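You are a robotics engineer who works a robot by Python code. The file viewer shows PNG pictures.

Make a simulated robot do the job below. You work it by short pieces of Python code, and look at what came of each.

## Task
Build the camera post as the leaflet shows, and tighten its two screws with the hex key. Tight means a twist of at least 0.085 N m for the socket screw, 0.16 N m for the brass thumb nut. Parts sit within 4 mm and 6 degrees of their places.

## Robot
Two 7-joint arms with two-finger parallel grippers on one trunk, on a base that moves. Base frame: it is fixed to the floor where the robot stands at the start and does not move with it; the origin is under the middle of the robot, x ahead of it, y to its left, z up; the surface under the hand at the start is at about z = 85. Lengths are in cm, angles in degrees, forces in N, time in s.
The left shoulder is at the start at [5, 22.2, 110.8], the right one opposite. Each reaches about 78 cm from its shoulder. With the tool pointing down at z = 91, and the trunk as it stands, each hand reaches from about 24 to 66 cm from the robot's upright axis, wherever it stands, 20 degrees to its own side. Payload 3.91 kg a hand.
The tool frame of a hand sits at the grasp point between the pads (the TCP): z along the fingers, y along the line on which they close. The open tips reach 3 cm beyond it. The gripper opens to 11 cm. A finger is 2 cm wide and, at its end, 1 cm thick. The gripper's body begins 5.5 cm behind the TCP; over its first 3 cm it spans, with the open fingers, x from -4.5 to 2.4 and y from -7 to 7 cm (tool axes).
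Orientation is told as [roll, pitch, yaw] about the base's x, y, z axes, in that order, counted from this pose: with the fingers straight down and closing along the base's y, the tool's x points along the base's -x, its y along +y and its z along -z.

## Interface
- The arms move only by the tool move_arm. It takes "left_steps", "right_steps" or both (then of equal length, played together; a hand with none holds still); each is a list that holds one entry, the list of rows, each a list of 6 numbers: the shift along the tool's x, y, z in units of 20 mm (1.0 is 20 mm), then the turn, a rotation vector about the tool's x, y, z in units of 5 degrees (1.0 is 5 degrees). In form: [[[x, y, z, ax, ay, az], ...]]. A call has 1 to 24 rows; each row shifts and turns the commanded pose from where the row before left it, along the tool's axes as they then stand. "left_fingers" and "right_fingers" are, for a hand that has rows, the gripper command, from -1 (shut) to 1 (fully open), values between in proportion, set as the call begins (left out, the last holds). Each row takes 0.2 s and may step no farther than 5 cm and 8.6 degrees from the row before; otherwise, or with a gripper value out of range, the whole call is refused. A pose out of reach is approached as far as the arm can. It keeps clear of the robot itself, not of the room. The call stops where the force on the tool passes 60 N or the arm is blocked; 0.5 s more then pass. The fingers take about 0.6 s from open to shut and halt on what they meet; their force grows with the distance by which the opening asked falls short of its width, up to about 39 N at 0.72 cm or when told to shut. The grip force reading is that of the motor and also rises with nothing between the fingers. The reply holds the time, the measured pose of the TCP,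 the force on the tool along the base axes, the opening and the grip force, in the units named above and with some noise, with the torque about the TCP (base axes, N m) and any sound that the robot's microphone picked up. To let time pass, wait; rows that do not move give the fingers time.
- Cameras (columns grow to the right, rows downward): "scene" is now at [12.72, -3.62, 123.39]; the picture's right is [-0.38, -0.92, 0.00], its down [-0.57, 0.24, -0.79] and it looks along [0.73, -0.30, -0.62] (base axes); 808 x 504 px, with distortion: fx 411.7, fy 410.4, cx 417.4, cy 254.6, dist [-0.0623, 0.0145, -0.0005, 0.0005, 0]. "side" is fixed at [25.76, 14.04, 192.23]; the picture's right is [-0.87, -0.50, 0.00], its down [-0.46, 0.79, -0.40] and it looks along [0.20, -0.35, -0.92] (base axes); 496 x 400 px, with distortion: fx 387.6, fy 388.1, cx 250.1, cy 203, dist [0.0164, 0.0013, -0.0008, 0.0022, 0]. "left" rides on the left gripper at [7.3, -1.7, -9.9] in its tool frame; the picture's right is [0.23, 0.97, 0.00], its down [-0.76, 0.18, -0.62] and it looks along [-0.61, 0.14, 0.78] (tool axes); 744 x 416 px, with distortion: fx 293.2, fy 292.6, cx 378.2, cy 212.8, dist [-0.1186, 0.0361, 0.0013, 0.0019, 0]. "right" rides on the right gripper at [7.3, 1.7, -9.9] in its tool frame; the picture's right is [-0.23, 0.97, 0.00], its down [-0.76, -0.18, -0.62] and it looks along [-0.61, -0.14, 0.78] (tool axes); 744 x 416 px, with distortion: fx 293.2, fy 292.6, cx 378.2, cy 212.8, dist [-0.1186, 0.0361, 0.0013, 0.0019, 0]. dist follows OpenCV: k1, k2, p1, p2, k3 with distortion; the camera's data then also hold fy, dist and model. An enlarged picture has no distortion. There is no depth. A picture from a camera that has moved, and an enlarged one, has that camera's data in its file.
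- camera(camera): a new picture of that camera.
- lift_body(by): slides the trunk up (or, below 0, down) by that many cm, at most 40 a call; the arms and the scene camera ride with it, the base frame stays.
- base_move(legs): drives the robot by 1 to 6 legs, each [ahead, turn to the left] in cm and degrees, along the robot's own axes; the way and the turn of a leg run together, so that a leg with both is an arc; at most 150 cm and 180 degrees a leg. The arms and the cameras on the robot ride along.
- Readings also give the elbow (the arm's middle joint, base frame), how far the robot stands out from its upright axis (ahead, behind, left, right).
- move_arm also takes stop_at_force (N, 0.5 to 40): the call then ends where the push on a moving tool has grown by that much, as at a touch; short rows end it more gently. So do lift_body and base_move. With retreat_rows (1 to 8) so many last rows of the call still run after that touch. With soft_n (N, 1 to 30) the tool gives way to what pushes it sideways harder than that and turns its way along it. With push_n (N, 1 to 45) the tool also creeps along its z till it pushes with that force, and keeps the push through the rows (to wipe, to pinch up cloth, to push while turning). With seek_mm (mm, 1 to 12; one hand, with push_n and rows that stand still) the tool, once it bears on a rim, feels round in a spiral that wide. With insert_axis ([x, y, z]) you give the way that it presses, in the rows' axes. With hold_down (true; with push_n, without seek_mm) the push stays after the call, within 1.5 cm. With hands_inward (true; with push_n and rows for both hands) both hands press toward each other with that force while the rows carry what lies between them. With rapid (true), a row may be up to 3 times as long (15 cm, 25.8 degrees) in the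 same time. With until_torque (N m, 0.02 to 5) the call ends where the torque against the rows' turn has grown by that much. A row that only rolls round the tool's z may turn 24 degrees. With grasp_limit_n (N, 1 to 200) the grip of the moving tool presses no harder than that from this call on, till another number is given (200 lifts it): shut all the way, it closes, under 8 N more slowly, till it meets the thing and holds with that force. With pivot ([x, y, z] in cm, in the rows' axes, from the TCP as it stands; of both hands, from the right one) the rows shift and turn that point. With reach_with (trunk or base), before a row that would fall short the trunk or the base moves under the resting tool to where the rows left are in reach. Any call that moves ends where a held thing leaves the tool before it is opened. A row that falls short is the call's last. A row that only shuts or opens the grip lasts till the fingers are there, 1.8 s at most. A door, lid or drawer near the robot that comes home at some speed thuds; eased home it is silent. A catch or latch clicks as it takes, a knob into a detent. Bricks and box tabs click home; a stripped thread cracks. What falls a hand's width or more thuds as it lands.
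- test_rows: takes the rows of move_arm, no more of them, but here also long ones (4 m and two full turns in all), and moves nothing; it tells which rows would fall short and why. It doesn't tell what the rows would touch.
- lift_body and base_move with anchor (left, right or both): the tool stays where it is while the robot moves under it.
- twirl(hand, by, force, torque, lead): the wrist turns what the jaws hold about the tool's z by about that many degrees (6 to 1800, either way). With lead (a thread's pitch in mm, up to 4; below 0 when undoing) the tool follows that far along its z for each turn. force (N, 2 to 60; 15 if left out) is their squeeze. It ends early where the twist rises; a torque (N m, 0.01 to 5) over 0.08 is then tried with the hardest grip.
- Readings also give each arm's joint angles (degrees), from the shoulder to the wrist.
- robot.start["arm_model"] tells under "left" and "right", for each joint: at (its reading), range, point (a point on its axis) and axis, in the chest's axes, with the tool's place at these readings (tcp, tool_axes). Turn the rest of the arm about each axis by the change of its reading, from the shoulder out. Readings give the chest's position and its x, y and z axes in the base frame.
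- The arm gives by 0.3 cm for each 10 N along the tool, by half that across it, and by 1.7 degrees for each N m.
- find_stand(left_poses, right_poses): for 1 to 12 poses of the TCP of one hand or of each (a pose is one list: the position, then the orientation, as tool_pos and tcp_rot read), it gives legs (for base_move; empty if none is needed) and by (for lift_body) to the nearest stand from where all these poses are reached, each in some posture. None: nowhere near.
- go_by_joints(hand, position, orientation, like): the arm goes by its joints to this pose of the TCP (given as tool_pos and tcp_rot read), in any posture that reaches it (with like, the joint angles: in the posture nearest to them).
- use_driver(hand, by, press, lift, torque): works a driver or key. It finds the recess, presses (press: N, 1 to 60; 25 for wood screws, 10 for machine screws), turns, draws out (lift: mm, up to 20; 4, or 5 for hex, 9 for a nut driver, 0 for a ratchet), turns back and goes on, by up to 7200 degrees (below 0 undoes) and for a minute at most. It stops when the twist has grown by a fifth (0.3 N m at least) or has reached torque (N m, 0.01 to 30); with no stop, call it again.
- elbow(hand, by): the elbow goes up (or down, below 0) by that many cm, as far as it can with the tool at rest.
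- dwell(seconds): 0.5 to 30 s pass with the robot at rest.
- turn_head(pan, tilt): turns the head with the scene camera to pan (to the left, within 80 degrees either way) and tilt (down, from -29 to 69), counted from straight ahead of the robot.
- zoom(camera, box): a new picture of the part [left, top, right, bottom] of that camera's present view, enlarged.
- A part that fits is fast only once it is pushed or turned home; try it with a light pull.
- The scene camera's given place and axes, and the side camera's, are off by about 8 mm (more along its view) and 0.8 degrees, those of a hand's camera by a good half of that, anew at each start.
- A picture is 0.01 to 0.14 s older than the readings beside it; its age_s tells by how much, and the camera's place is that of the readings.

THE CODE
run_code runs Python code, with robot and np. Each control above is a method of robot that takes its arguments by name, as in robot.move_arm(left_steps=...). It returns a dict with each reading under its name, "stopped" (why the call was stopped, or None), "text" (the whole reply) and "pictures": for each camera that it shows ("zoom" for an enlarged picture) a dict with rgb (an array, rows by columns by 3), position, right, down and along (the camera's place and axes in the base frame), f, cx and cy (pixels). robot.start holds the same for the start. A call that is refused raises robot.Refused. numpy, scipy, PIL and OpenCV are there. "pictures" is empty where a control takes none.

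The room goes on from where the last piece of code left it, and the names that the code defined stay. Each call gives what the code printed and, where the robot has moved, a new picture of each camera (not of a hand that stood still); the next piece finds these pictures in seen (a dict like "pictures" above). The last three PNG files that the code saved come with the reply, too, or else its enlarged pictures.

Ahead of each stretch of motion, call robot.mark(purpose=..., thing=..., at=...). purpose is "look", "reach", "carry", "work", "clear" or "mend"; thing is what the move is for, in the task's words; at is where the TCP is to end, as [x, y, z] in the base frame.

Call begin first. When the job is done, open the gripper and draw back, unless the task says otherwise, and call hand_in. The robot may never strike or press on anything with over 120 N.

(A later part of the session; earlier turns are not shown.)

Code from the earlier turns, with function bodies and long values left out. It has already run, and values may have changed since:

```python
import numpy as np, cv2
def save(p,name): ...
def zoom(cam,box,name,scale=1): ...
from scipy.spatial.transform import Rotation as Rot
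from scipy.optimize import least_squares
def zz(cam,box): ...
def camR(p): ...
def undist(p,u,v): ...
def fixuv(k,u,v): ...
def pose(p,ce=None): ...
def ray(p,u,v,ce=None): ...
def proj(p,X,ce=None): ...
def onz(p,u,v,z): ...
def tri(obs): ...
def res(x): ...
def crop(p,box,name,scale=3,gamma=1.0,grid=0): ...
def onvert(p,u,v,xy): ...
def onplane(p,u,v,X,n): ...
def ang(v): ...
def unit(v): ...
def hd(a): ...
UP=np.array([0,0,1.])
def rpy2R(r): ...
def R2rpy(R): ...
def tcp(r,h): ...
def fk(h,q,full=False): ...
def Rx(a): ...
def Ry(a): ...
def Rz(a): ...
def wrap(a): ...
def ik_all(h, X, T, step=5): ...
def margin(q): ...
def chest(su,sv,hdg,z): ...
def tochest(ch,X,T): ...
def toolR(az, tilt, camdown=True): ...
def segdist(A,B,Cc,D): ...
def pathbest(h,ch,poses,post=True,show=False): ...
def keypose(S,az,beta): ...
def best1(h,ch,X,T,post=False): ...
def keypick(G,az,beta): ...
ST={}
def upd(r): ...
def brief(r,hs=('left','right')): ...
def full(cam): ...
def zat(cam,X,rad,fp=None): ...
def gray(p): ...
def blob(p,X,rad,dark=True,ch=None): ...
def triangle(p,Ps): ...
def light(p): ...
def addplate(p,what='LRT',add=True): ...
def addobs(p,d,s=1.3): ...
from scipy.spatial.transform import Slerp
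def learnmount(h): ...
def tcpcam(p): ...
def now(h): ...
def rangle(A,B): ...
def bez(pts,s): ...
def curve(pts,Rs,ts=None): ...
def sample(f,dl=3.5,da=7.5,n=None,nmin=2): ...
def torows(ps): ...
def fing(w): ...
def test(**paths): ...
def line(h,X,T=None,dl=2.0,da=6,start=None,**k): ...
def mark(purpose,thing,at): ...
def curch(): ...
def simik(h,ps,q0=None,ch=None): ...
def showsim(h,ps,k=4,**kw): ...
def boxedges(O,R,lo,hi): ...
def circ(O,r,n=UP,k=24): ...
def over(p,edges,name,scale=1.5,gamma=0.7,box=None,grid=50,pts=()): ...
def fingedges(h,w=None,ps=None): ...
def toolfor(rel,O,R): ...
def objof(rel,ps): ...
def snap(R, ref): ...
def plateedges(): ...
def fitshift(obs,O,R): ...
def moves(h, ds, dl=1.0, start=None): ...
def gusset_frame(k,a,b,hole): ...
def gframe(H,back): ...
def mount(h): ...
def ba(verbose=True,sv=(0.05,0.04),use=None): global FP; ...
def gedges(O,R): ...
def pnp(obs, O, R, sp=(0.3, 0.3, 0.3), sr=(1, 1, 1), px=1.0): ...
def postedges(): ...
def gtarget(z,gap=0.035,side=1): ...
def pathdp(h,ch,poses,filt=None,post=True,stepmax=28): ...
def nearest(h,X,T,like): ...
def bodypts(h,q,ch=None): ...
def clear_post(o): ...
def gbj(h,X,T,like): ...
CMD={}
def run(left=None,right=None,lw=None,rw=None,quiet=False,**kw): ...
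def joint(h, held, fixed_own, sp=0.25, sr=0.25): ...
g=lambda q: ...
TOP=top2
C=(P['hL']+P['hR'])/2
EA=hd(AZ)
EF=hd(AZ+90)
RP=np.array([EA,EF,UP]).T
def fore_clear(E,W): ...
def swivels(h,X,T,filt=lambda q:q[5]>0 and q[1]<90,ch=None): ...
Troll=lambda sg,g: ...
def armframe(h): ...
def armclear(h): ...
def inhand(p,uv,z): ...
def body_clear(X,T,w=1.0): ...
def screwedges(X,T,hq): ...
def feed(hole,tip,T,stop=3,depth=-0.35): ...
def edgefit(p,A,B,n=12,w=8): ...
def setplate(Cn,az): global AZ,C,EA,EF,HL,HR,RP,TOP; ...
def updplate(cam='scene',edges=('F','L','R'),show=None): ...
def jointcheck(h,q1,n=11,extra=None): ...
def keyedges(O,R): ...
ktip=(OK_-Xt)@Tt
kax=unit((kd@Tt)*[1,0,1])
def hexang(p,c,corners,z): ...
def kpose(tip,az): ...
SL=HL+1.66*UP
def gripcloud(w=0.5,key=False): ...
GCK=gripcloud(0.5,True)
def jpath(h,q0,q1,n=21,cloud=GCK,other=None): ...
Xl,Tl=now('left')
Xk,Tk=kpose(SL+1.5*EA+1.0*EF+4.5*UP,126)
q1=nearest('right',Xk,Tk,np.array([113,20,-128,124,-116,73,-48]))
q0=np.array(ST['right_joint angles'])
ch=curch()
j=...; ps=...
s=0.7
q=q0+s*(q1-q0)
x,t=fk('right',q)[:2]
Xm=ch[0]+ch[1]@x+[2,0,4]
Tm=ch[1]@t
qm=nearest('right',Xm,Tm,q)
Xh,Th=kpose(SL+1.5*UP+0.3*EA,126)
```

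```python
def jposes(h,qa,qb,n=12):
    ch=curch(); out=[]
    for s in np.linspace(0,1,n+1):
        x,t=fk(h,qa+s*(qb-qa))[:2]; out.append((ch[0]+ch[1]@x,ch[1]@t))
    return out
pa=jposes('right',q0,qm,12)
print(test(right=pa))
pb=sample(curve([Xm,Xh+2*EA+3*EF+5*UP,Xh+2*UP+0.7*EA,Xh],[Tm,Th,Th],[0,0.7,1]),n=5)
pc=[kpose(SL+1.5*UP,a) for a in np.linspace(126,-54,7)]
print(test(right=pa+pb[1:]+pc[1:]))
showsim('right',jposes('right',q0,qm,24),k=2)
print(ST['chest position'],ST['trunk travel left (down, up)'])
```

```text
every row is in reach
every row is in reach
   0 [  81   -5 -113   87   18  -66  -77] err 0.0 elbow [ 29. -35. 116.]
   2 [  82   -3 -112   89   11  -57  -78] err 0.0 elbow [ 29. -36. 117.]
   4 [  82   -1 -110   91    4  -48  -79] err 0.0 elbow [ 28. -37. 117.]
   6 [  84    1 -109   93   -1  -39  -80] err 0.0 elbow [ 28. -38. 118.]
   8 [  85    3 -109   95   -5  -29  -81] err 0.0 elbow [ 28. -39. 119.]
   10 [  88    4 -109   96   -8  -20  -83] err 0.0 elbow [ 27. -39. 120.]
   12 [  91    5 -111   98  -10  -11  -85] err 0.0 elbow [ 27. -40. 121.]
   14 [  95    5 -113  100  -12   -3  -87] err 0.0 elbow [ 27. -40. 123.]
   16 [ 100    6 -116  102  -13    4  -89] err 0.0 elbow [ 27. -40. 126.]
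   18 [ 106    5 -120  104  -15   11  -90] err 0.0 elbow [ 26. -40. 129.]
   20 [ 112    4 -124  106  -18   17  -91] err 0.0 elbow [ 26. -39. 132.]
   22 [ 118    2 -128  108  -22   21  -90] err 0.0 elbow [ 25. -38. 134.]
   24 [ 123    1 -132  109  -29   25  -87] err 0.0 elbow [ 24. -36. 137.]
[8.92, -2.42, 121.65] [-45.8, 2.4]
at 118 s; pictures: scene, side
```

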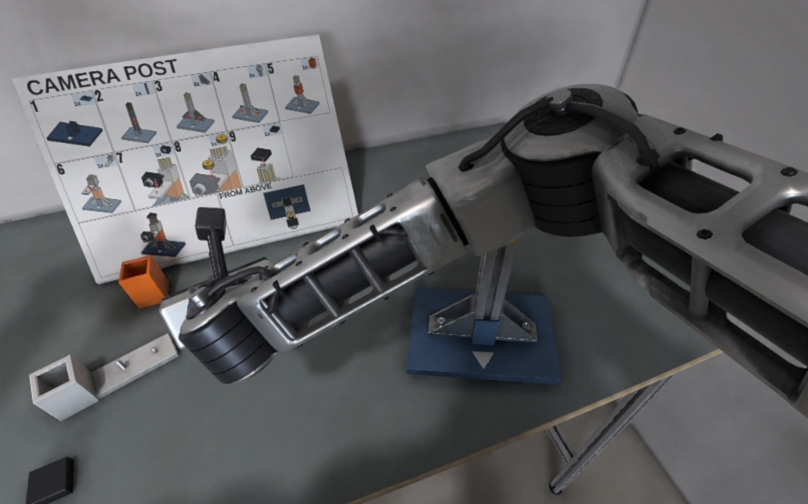

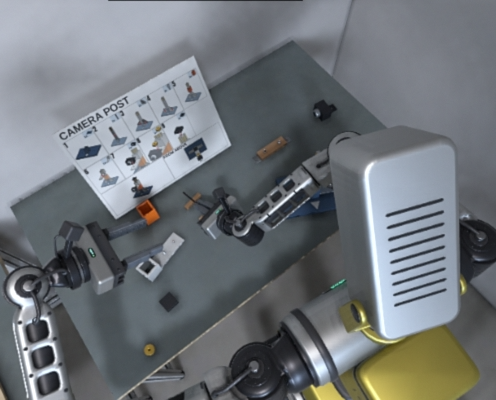

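```python
Xn,Tn=CMD['right']
pa=jposes('right',q0,qm,60)
f=lambda s:(lambda i,fr:(pa[i][0]*(1-fr)+pa[i+1][0]*fr,Slerp([0,1],Rot.from_matrix([pa[i][1],pa[i+1][1]]))(fr).as_matrix()))(min(int(s*60),59),s*60-min(int(s*60),59))
ps=sample(f,3.5,7.8); print(len(ps))
mark('carry','hex key',Xh)
r=run(right=ps); armclear('right')
Xm,Tm=CMD['right']
ps=sample(curve([Xm,Xh+2*EA+3*EF+5*UP,Xh+2*UP+0.7*EA,Xh],[Tm,Th,Th],[0,0.7,1]),2.5,7)
tt=test(right=ps); print(tt); showsim('right',ps,k=3)
if tt.startswith('every') and ST['right_joint angles'][5]>15 and not r['stopped']:
    r=run(right=ps); armclear('right')
```

```text
20
t 122.8 stopped None
  right [39.52, -11.85, 100.52] [14.5, 23.2, -64.6] F [0.6, -0.4, -1.2] M [0.02, 0.01, 0.0] open 0.44 39.4 q [123.5, 1.2, -131.6, 109.9, -30.5, 24.6, -85.6]
   ["right joints allow a turn about the tool's z of: [310.0, -110.0]"]
   actual-cmd [0.01 0.03 0.04] [-0.07 -0.14 -0.12]
  elbow [ 24.26 -36.41 136.98] forearm axis to post 18.1
every row is in reach
   0 [ 123    2 -131  110  -32   25  -84] err 0.0 elbow [ 24. -37. 137.]
   3 [ 128    5 -135  113  -44   29  -79] err 0.0 elbow [ 22. -38. 139.]
   6 [ 134    7 -140  118  -65   33  -68] err 0.0 elbow [ 20. -37. 141.]
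   9 [ 131    6 -140  122  -95   46  -47] err 0.0 elbow [ 21. -37. 140.]
   12 [ 118   12 -136  123 -114   64  -43] err 0.0 elbow [ 22. -42. 134.]
t 125.6 stopped None
  right [38.48, -32.6, 97.64] [-0.1, -32.3, -54.3] F [-0.6, 0.0, -1.2] M [-0.01, 0.03, -0.01] open 0.44 39.6 q [128.9, -1.1, -146.5, 122.4, -108.6, 48.4, -34.8]
   ["right joints allow a turn about the tool's z of: [260.0, -130.0]"]
   actual-cmd [ 0.09  0.12 -0.1 ] [-0.23  0.09 -0.29]
  elbow [ 23.43 -35.06 138.9 ] forearm axis to post 13.0
at 126 s; pictures: scene, right, side
```

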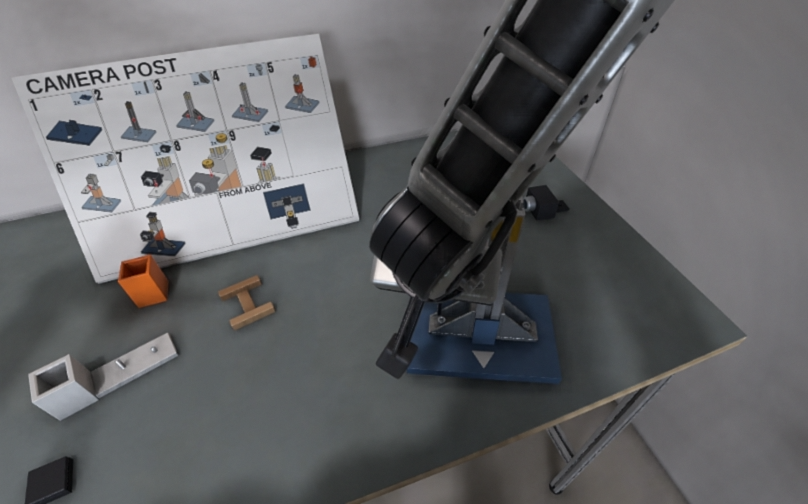

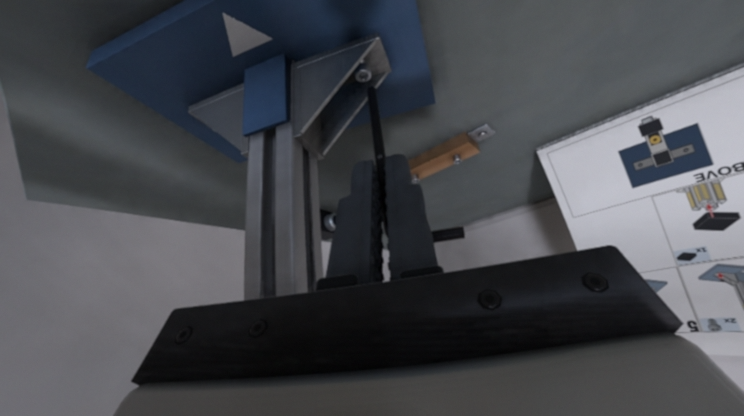

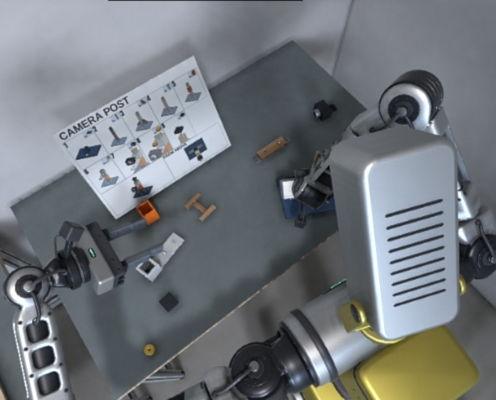

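```python
X,T=now('right'); tip=X+T@ktip
V9={}
for c in ('right','left','scene'):
    p=zat(c,[tip,SL],0.8); V9[c]=p
    over(p,[(tip,tip-3*T@kax)],c+'.png',scale=1.6,gamma=0.55,pts=[tip,SL])
    print(c,proj(p,tip),proj(p,SL),p['f'])
```

```text
right [392.37 258.09] [347.81 169.94] 1611.4
left [374.7  206.65] [373.01 228.39] 1643.4
scene [396.91 234.76] [411.34 270.99] 2454.5
at 126 s; pictures: right.png, left.png, scene.png
```

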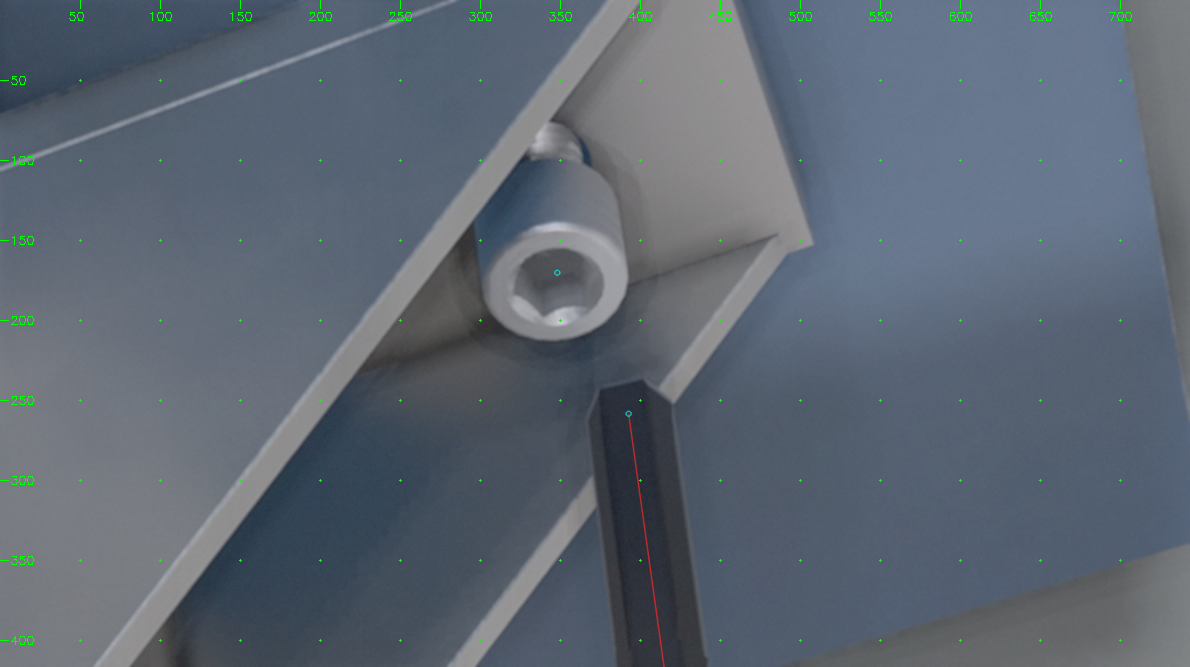

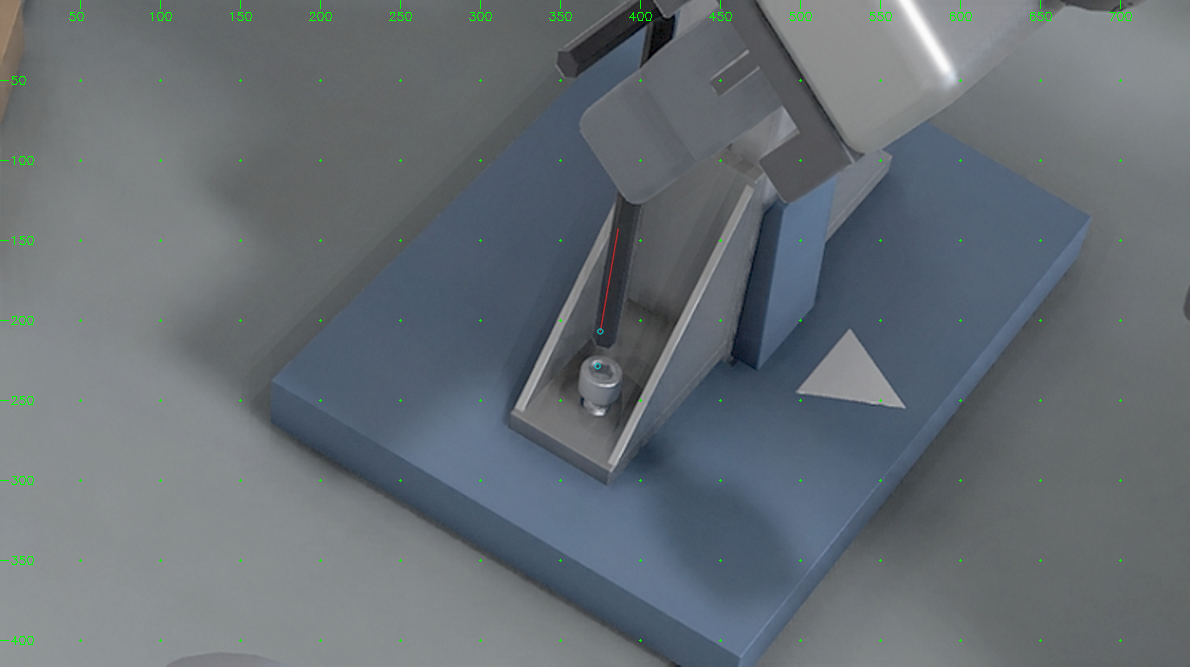

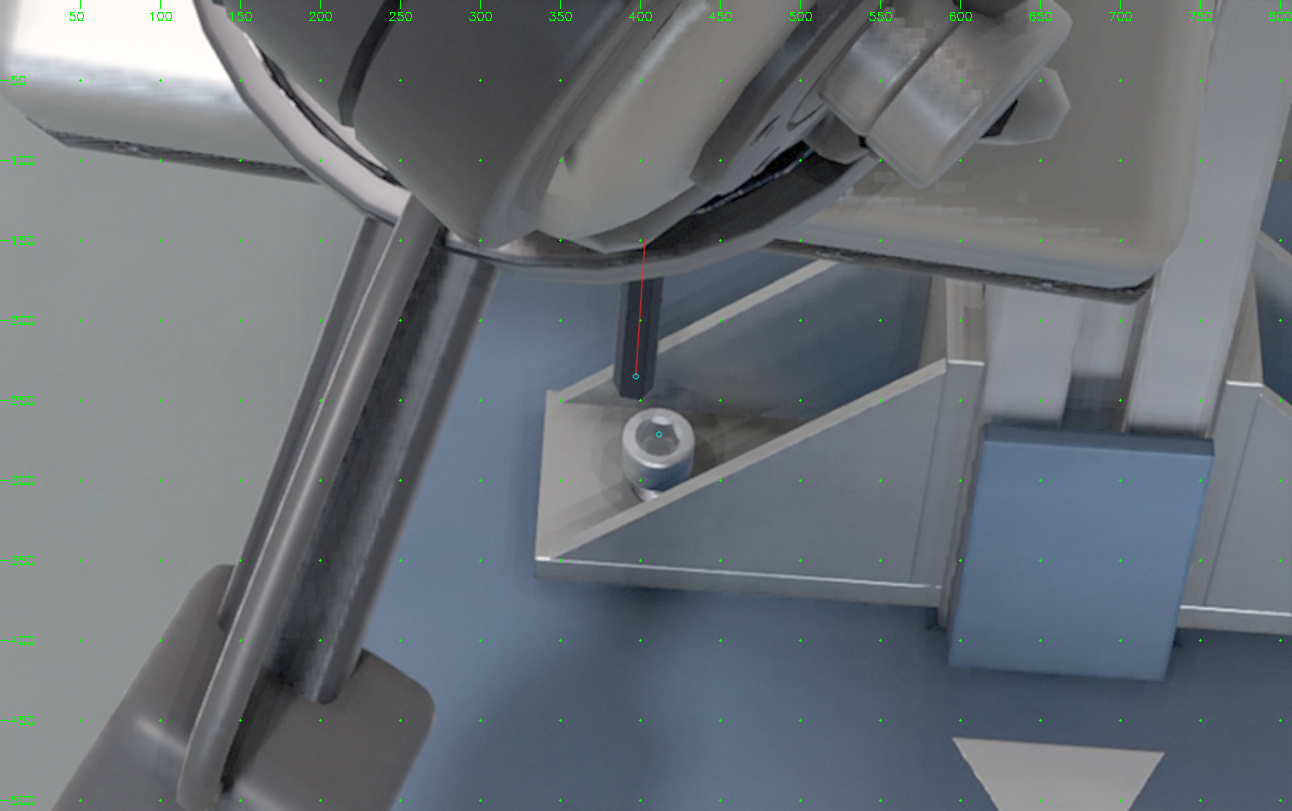

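```python
crop(V9['right'],(290,120,440,280),'a.png',6,0.6,10)
crop(V9['left'],(345,190,410,265),'b.png',11,0.6,10)
crop(V9['scene'],(370,215,445,320),'c.png',8,0.6,10)
```

```text
at 126 s; pictures: a.png, b.png, c.png
```

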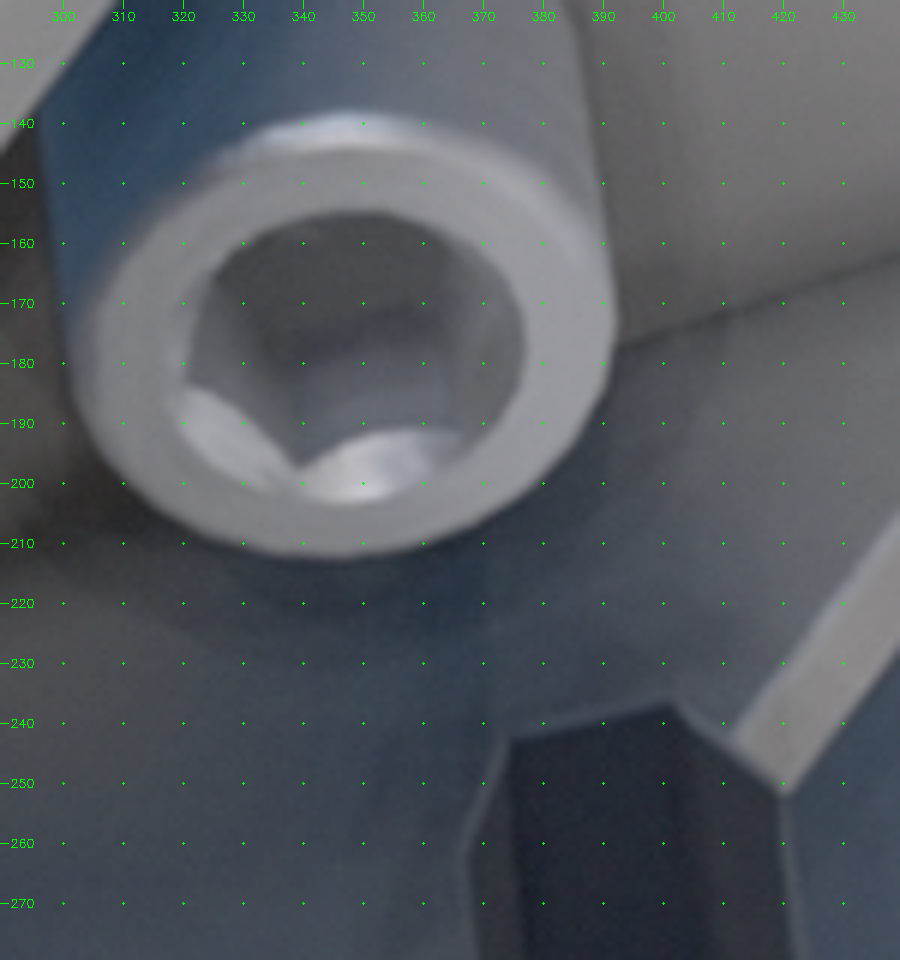

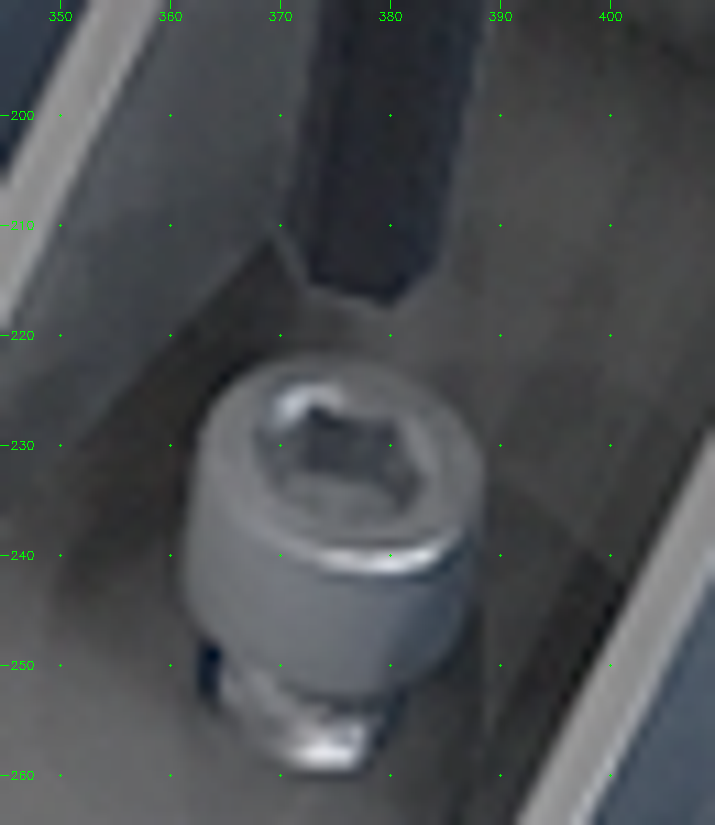

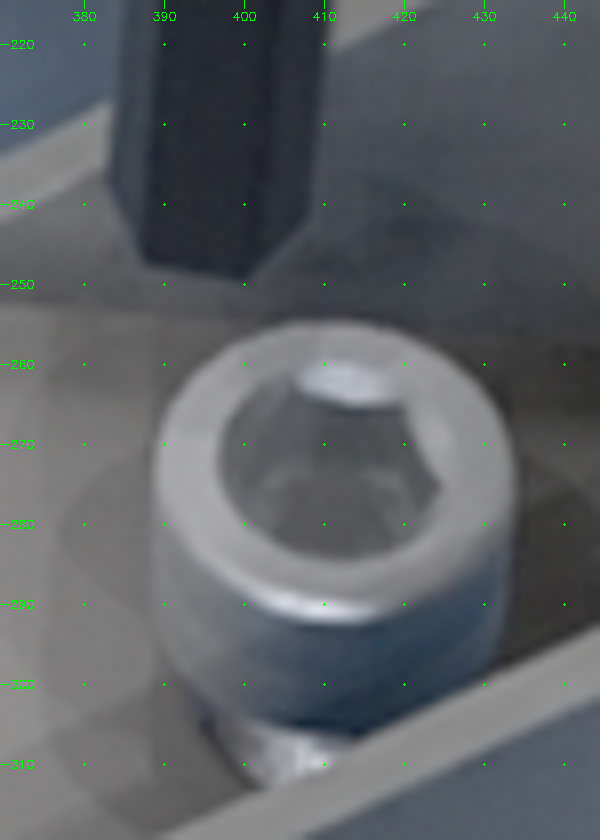

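```python
def relvec(obs,A):
    # obs: (picture, uv of A-thing, uv of B-thing); A approx world place of A-thing -> vector B-A
    def f(d): return np.concatenate([((proj(p,A+d)-proj(p,A))-(np.array(b)-np.array(a))) for p,a,b in obs])
    s=least_squares(f,np.zeros(3)); print('rel (EA,EF,up)',s.x@RP,'res',np.round(s.fun,1)); return s.x
X,T=now('right'); tip=X+T@ktip
d=relvec([(V9['right'],(393.5,256.5),(347.3,178.3)),(V9['left'],(377,212),(375.5,230.5)),(V9['scene'],(395.3,238.8),(411.2,272.2))],tip)
print((SL-tip)@RP, RP)
Sn=tip+d; print(Sn,SL)
print(hexang(V9['right'],(347.3,178.3),[(339,198),(366.5,192),(320.5,183)],Sn[2]-0.02))
print(hexang(V9['scene'],(411.2,272.2),[(406.5,263),(420,264.7),(424.5,275.5)],Sn[2]-0.02))
print('key',hexang(V9['right'],(393.5,256.5),[(366,261),(374,242),(401.5,236),(421,252)],tip[2]))
print('key',hexang(V9['scene'],(395.3,238.8),[(382.5,236.5),(387.5,247.5),(400.3,249.5),(408,241)],tip[2]))
print(T@kax)
```

```text
rel (EA,EF,up) [-0.4 -0.1 -1.3] res [ 0.1 -0.1  0.4  0.4  0.3 -0.5]
[-0.37 -0.09 -1.41] [[ 0.75 -0.67  0.  ]
 [ 0.67  0.75  0.  ]
 [ 0.    0.    1.  ]]
[ 39.16 -34.24  88.22] [ 39.18 -34.21  88.11]
[ -87.1  -22.1 -149.4] [32.9 37.9 30.6] [np.float64(0.28), np.float64(0.29), np.float64(0.29)]
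33.771559534551955
[ -22.7  -88.9 -150.4] [37.3 31.1 29.6] [np.float64(0.26), np.float64(0.28), np.float64(0.3)]
32.62883900941533
[-150.1  155.7   96.6   29.9] [29.9 35.7 36.6 29.9] [np.float64(0.29), np.float64(0.3), np.float64(0.28), np.float64(0.29)]
key 33.051536070596086
[  34.    98.8  155.5 -145.5] [34.  38.8 35.5 34.5] [np.float64(0.28), np.float64(0.29), np.float64(0.29), np.float64(0.27)]
key 35.691385640677595
[ 0. -0. -1.]
at 126 s; pictures: none, as the robot has not moved
```

```python
X,T=CMD['right']
dd=d+0.3*UP
mark('reach','left socket screw',X+d-0.3*UP)
r=run(right=moves('right',[dd*0.7,dd*0.3],dl=2,start=(X,T)))
def look3(name='',cams=('right','left','scene'),S=None):
    X,T=now('right'); tip=X+T@ktip; out={}
    for c,sc,hw in (('right',6,70),('left',12,30),('scene',9,45)):
        if c not in cams: continue
        p=zat(c,[tip],0.8); out[c]=p; u,v=np.round(proj(p,tip)).astype(int)
        crop(p,(u-hw,v-hw,u+hw,v+hw),name+c+'.png',sc,0.6,10)
    return out
V10=look3()
```

```text
t 126.4 stopped None
  right [38.26, -33.26, 96.69] [0.1, -32.2, -53.7] F [-0.3, -0.9, -0.3] M [0.01, 0.02, -0.04] open 0.44 38.7 q [126.0, 1.7, -146.0, 122.5, -112.0, 50.9, -34.9]
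   ["right joints allow a turn about the tool's z of: [260.0, -130.0]"]
   actual-cmd [0.03 0.12 0.02] [-0.09  0.05  0.12]
at 126 s; pictures: scene, right, side, right.png, left.png, scene.png
```

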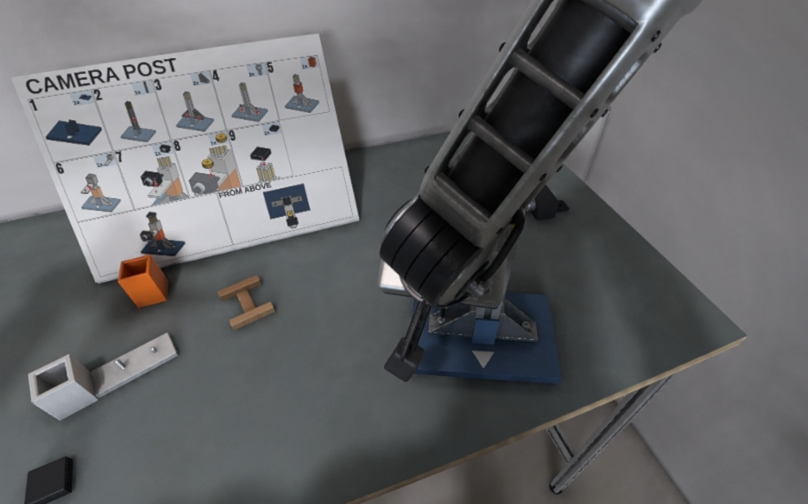

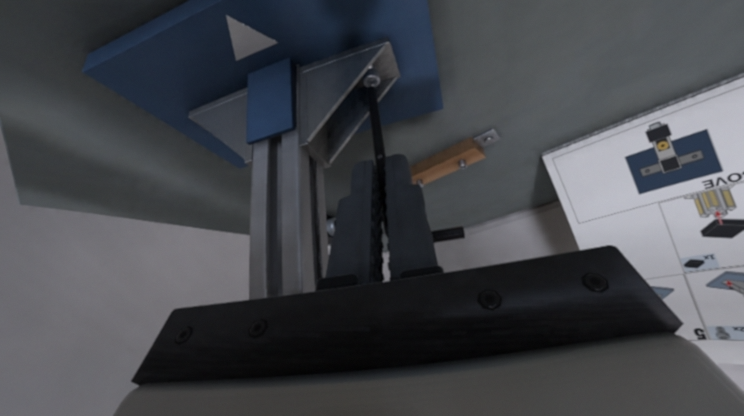

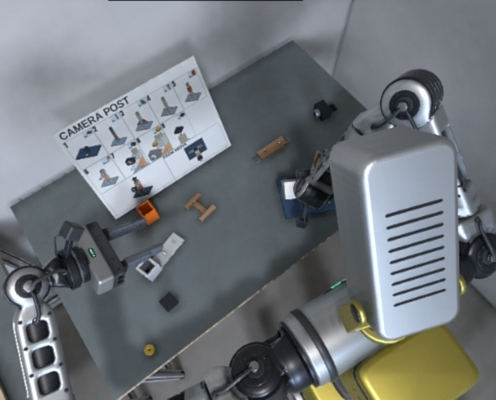

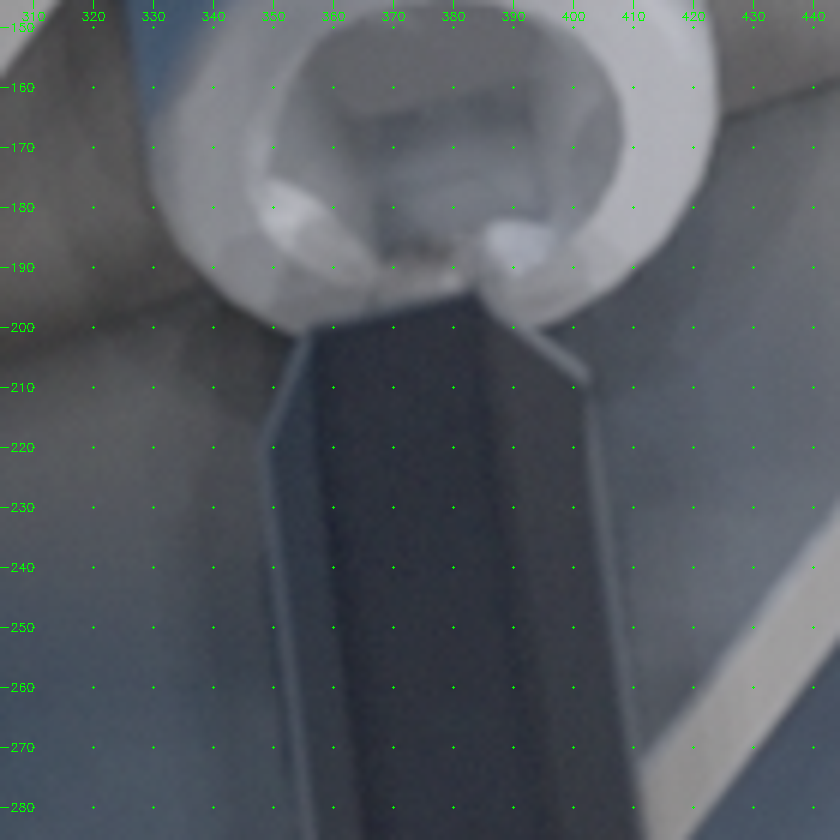

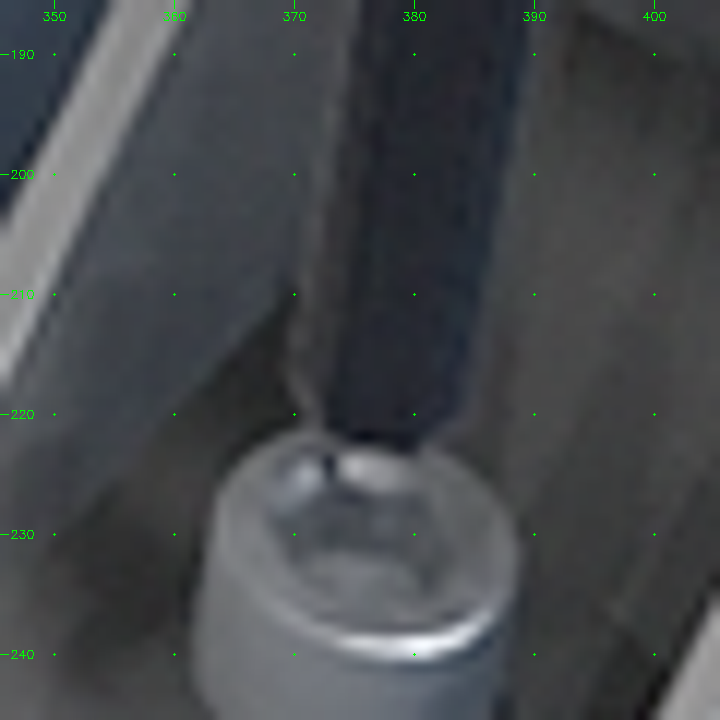

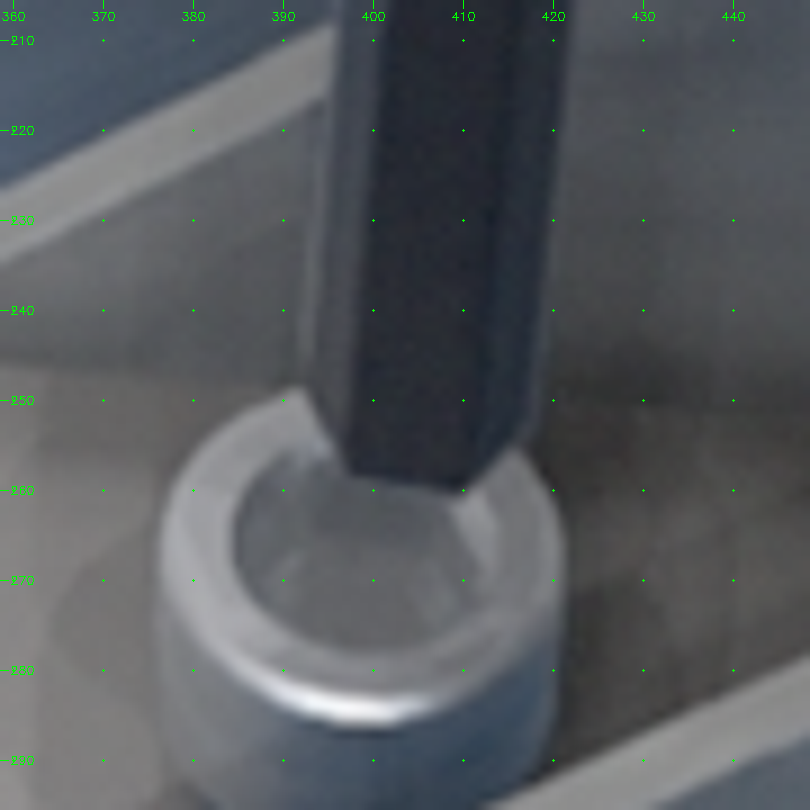

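```python
X,T=now('right'); tip=X+T@ktip
d=relvec([(V10['right'],(375.5,213.5),(377.5,168.5)),(V10['left'],(377,217.5),(376,229)),(V10['scene'],(405,250.5),(398.8,266))],tip)
print((Sn-tip)@RP)
for i in range(4):
    X,T=now('right'); print((X+T@ktip-Sn)@RP, (CMD['right'][0]+CMD['right'][1]@ktip-Sn)@RP)
```

```text
rel (EA,EF,up) [ 0.11  0.09 -0.46] res [0.1 0.1 0.1 0.4 0.2 0.1]
[ 0.05 -0.02 -0.41]
[-0.05  0.02  0.41] [-0.07 -0.09  0.39]
[-0.05  0.02  0.41] [-0.07 -0.09  0.39]
[-0.05  0.02  0.41] [-0.07 -0.09  0.39]
[-0.05  0.02  0.41] [-0.07 -0.09  0.39]
at 126 s; pictures: none, as the robot has not moved
```

```python
X,T=CMD['right']
dh=d.copy(); dh[2]=0
r=run(right=moves('right',[dh-0.1*UP,[0,0,-0.15],[0,0,-0.15],[0,0,-0.15],[0,0,-0.15],[0,0,-0.15],[0,0,-0.1]],dl=2,start=(X,T)),stop_at_force=5)
X,T=now('right'); print((X+T@ktip-Sn)@RP)
V11=look3()
```

```text
t 128.2 stopped None
  right [38.22, -33.03, 95.95] [0.1, -32.3, -53.7] F [-0.7, -0.2, 2.7] M [-0.05, 0.0, 0.01] open 0.44 38.9 q [116.7, 10.4, -138.6, 121.8, -116.7, 62.5, -39.4]
   ["right joints allow a turn about the tool's z of: [260.0, -140.0]"]
   actual-cmd [0.09 0.08 0.11] [-0.32  0.02  0.14]
[ 0.12  0.04 -0.44]
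at 128 s; pictures: scene, right, side, right.png, left.png, scene.png
```

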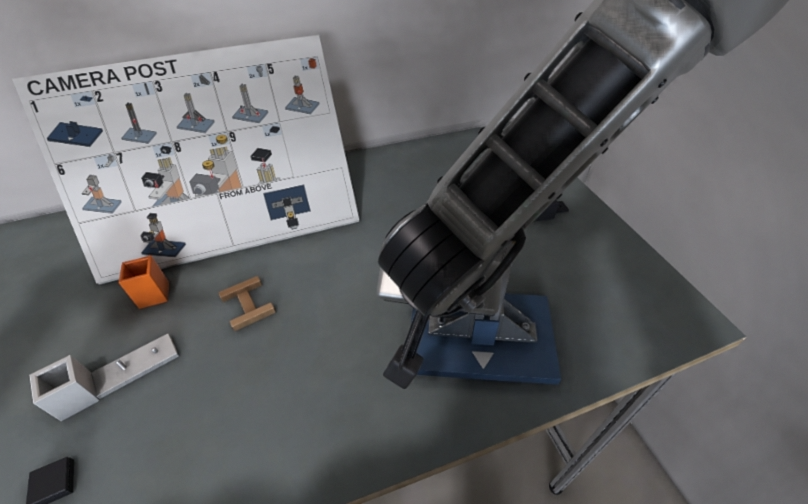

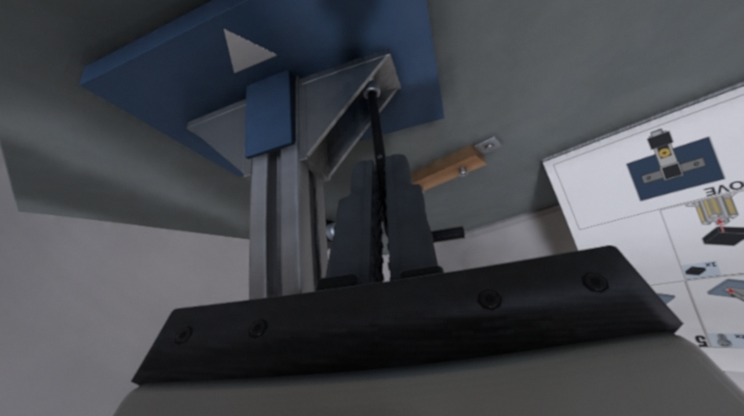

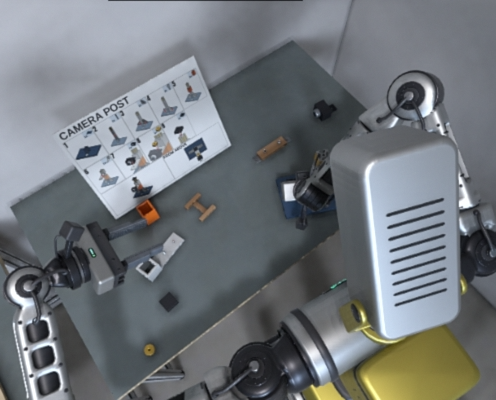

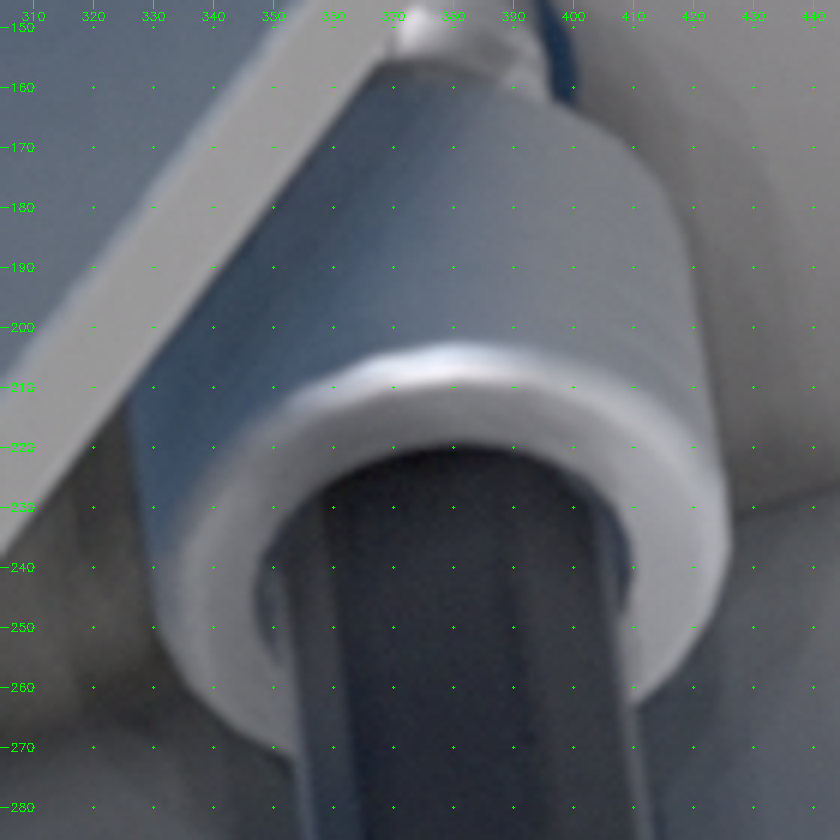

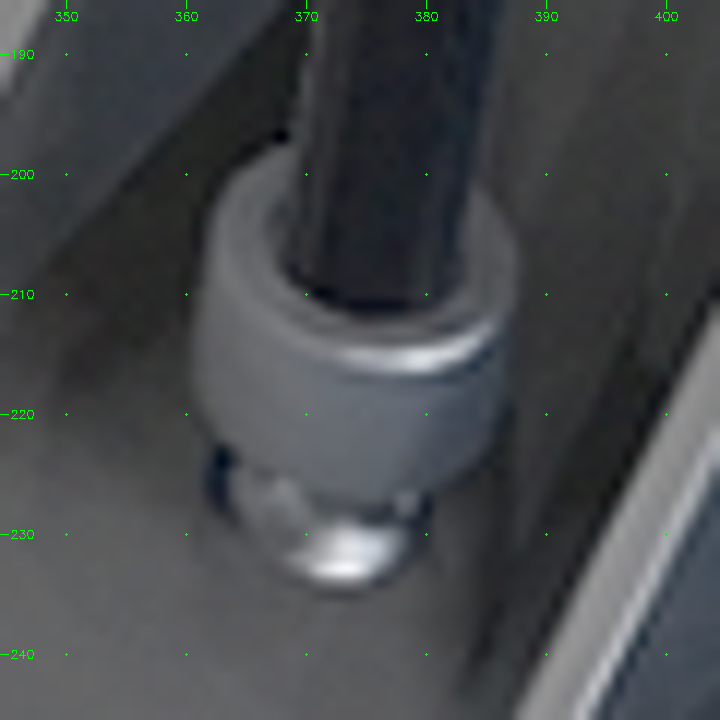

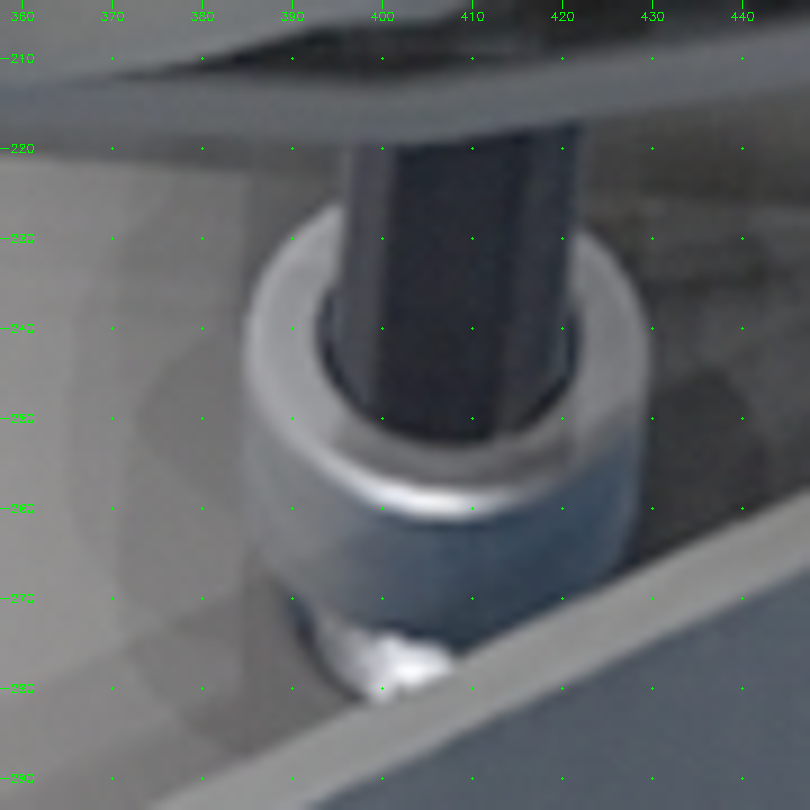

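```python
X,T=now('right')
E=boxedges(X,T,[-2.4,-5.4,-10.5],[2.4,5.4,-5.6])+boxedges(X,T,[-4.5,-2.5,-10.5],[-2.4,2.5,-6])+postedges()
pts=[X+T@[0,0,-8],TOP,C+10*UP]
for c in ('left','side'):
    p=zat(c,pts,6); over(p,E,c+'.png',scale=1.6 if c=='left' else 2.2,gamma=0.6,grid=0)
```

```text
at 128 s; pictures: left.png, side.png
```

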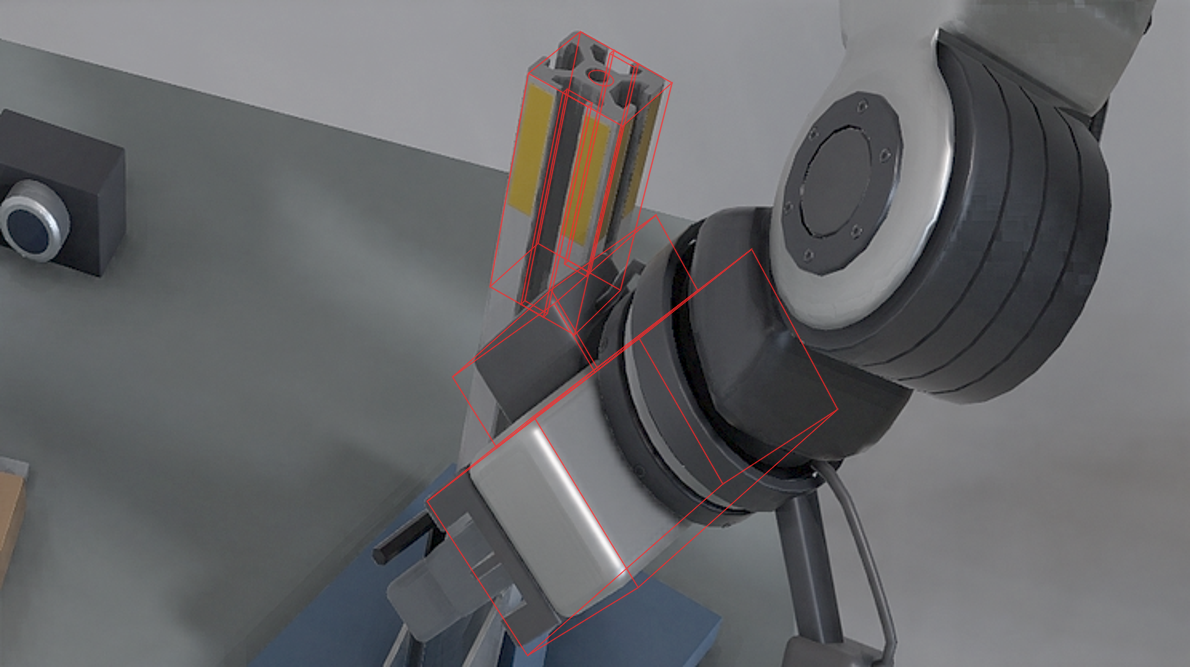

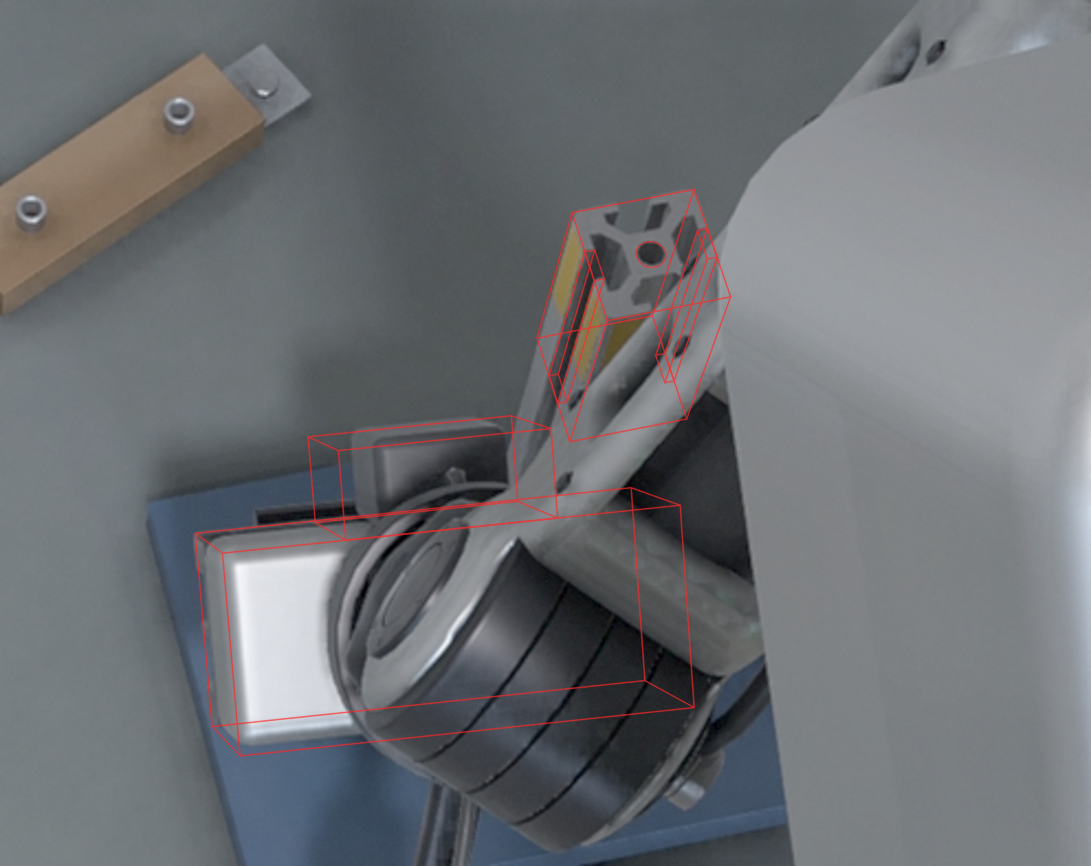

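```python
def azof(T): return ang(-T[:,2])
def turnpath(start,by,lead=0.1,da=7.6,n=None,shift=np.zeros(3)):
    X,T=start; tip=X+T@ktip
    def f(s):
        R=Rz(np.radians(by*s))@T; return tip+UP*lead*by*s/360+shift*s-R@ktip,R
    return sample(f,3,da,n=n)
ps=turnpath(CMD['right'],-167,da=7.8); print(len(ps),azof(ps[0][1]),azof(ps[-1][1])); print(test(right=ps)); showsim('right',ps,k=6)
mark('work','left socket screw',ps[-1][0])
r=run(right=ps,until_torque=0.3); armclear('right')
X,T=now('right'); print((X+T@ktip-Sn)@RP)
V12=look3()
```

```text
24 126.00000000000006 -40.99999999999996
every row is in reach
   0 [ 113   14 -135  122 -118   67  -42] err 0.0 elbow [ 22. -43. 132.]
   6 [ 101   11 -121  102  -99   89  -24] err 0.0 elbow [ 25. -42. 126.]
   12 [  99    6 -122   79  -75   94   -2] err 0.0 elbow [ 26. -40. 125.]
   18 [  96   10 -123   66  -56   93   23] err 0.0 elbow [ 25. -42. 124.]
   23 [  96   20 -122   69  -47   85   47] err 0.0 elbow [ 22. -46. 124.]
t 133.1 stopped None
  right [40.34, -35.3, 96.11] [-0.3, -32.4, 139.1] F [-0.5, -0.3, 4.9] M [0.06, 0.07, -0.02] open 0.44 39.0 q [95.0, 20.4, -119.9, 68.9, -48.4, 86.5, 47.7]
   ["right joints allow a turn about the tool's z of: [130.0, -230.0]"]
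   actual-cmd [0.09 0.03 0.18] [ 0.55 -0.17 -0.17]
  elbow [ 21.84 -46.19 123.13] forearm axis to post 9.6
[ 0.15  0.12 -0.41]
at 133 s; pictures: scene, right, side, right.png, left.png, scene.png
```

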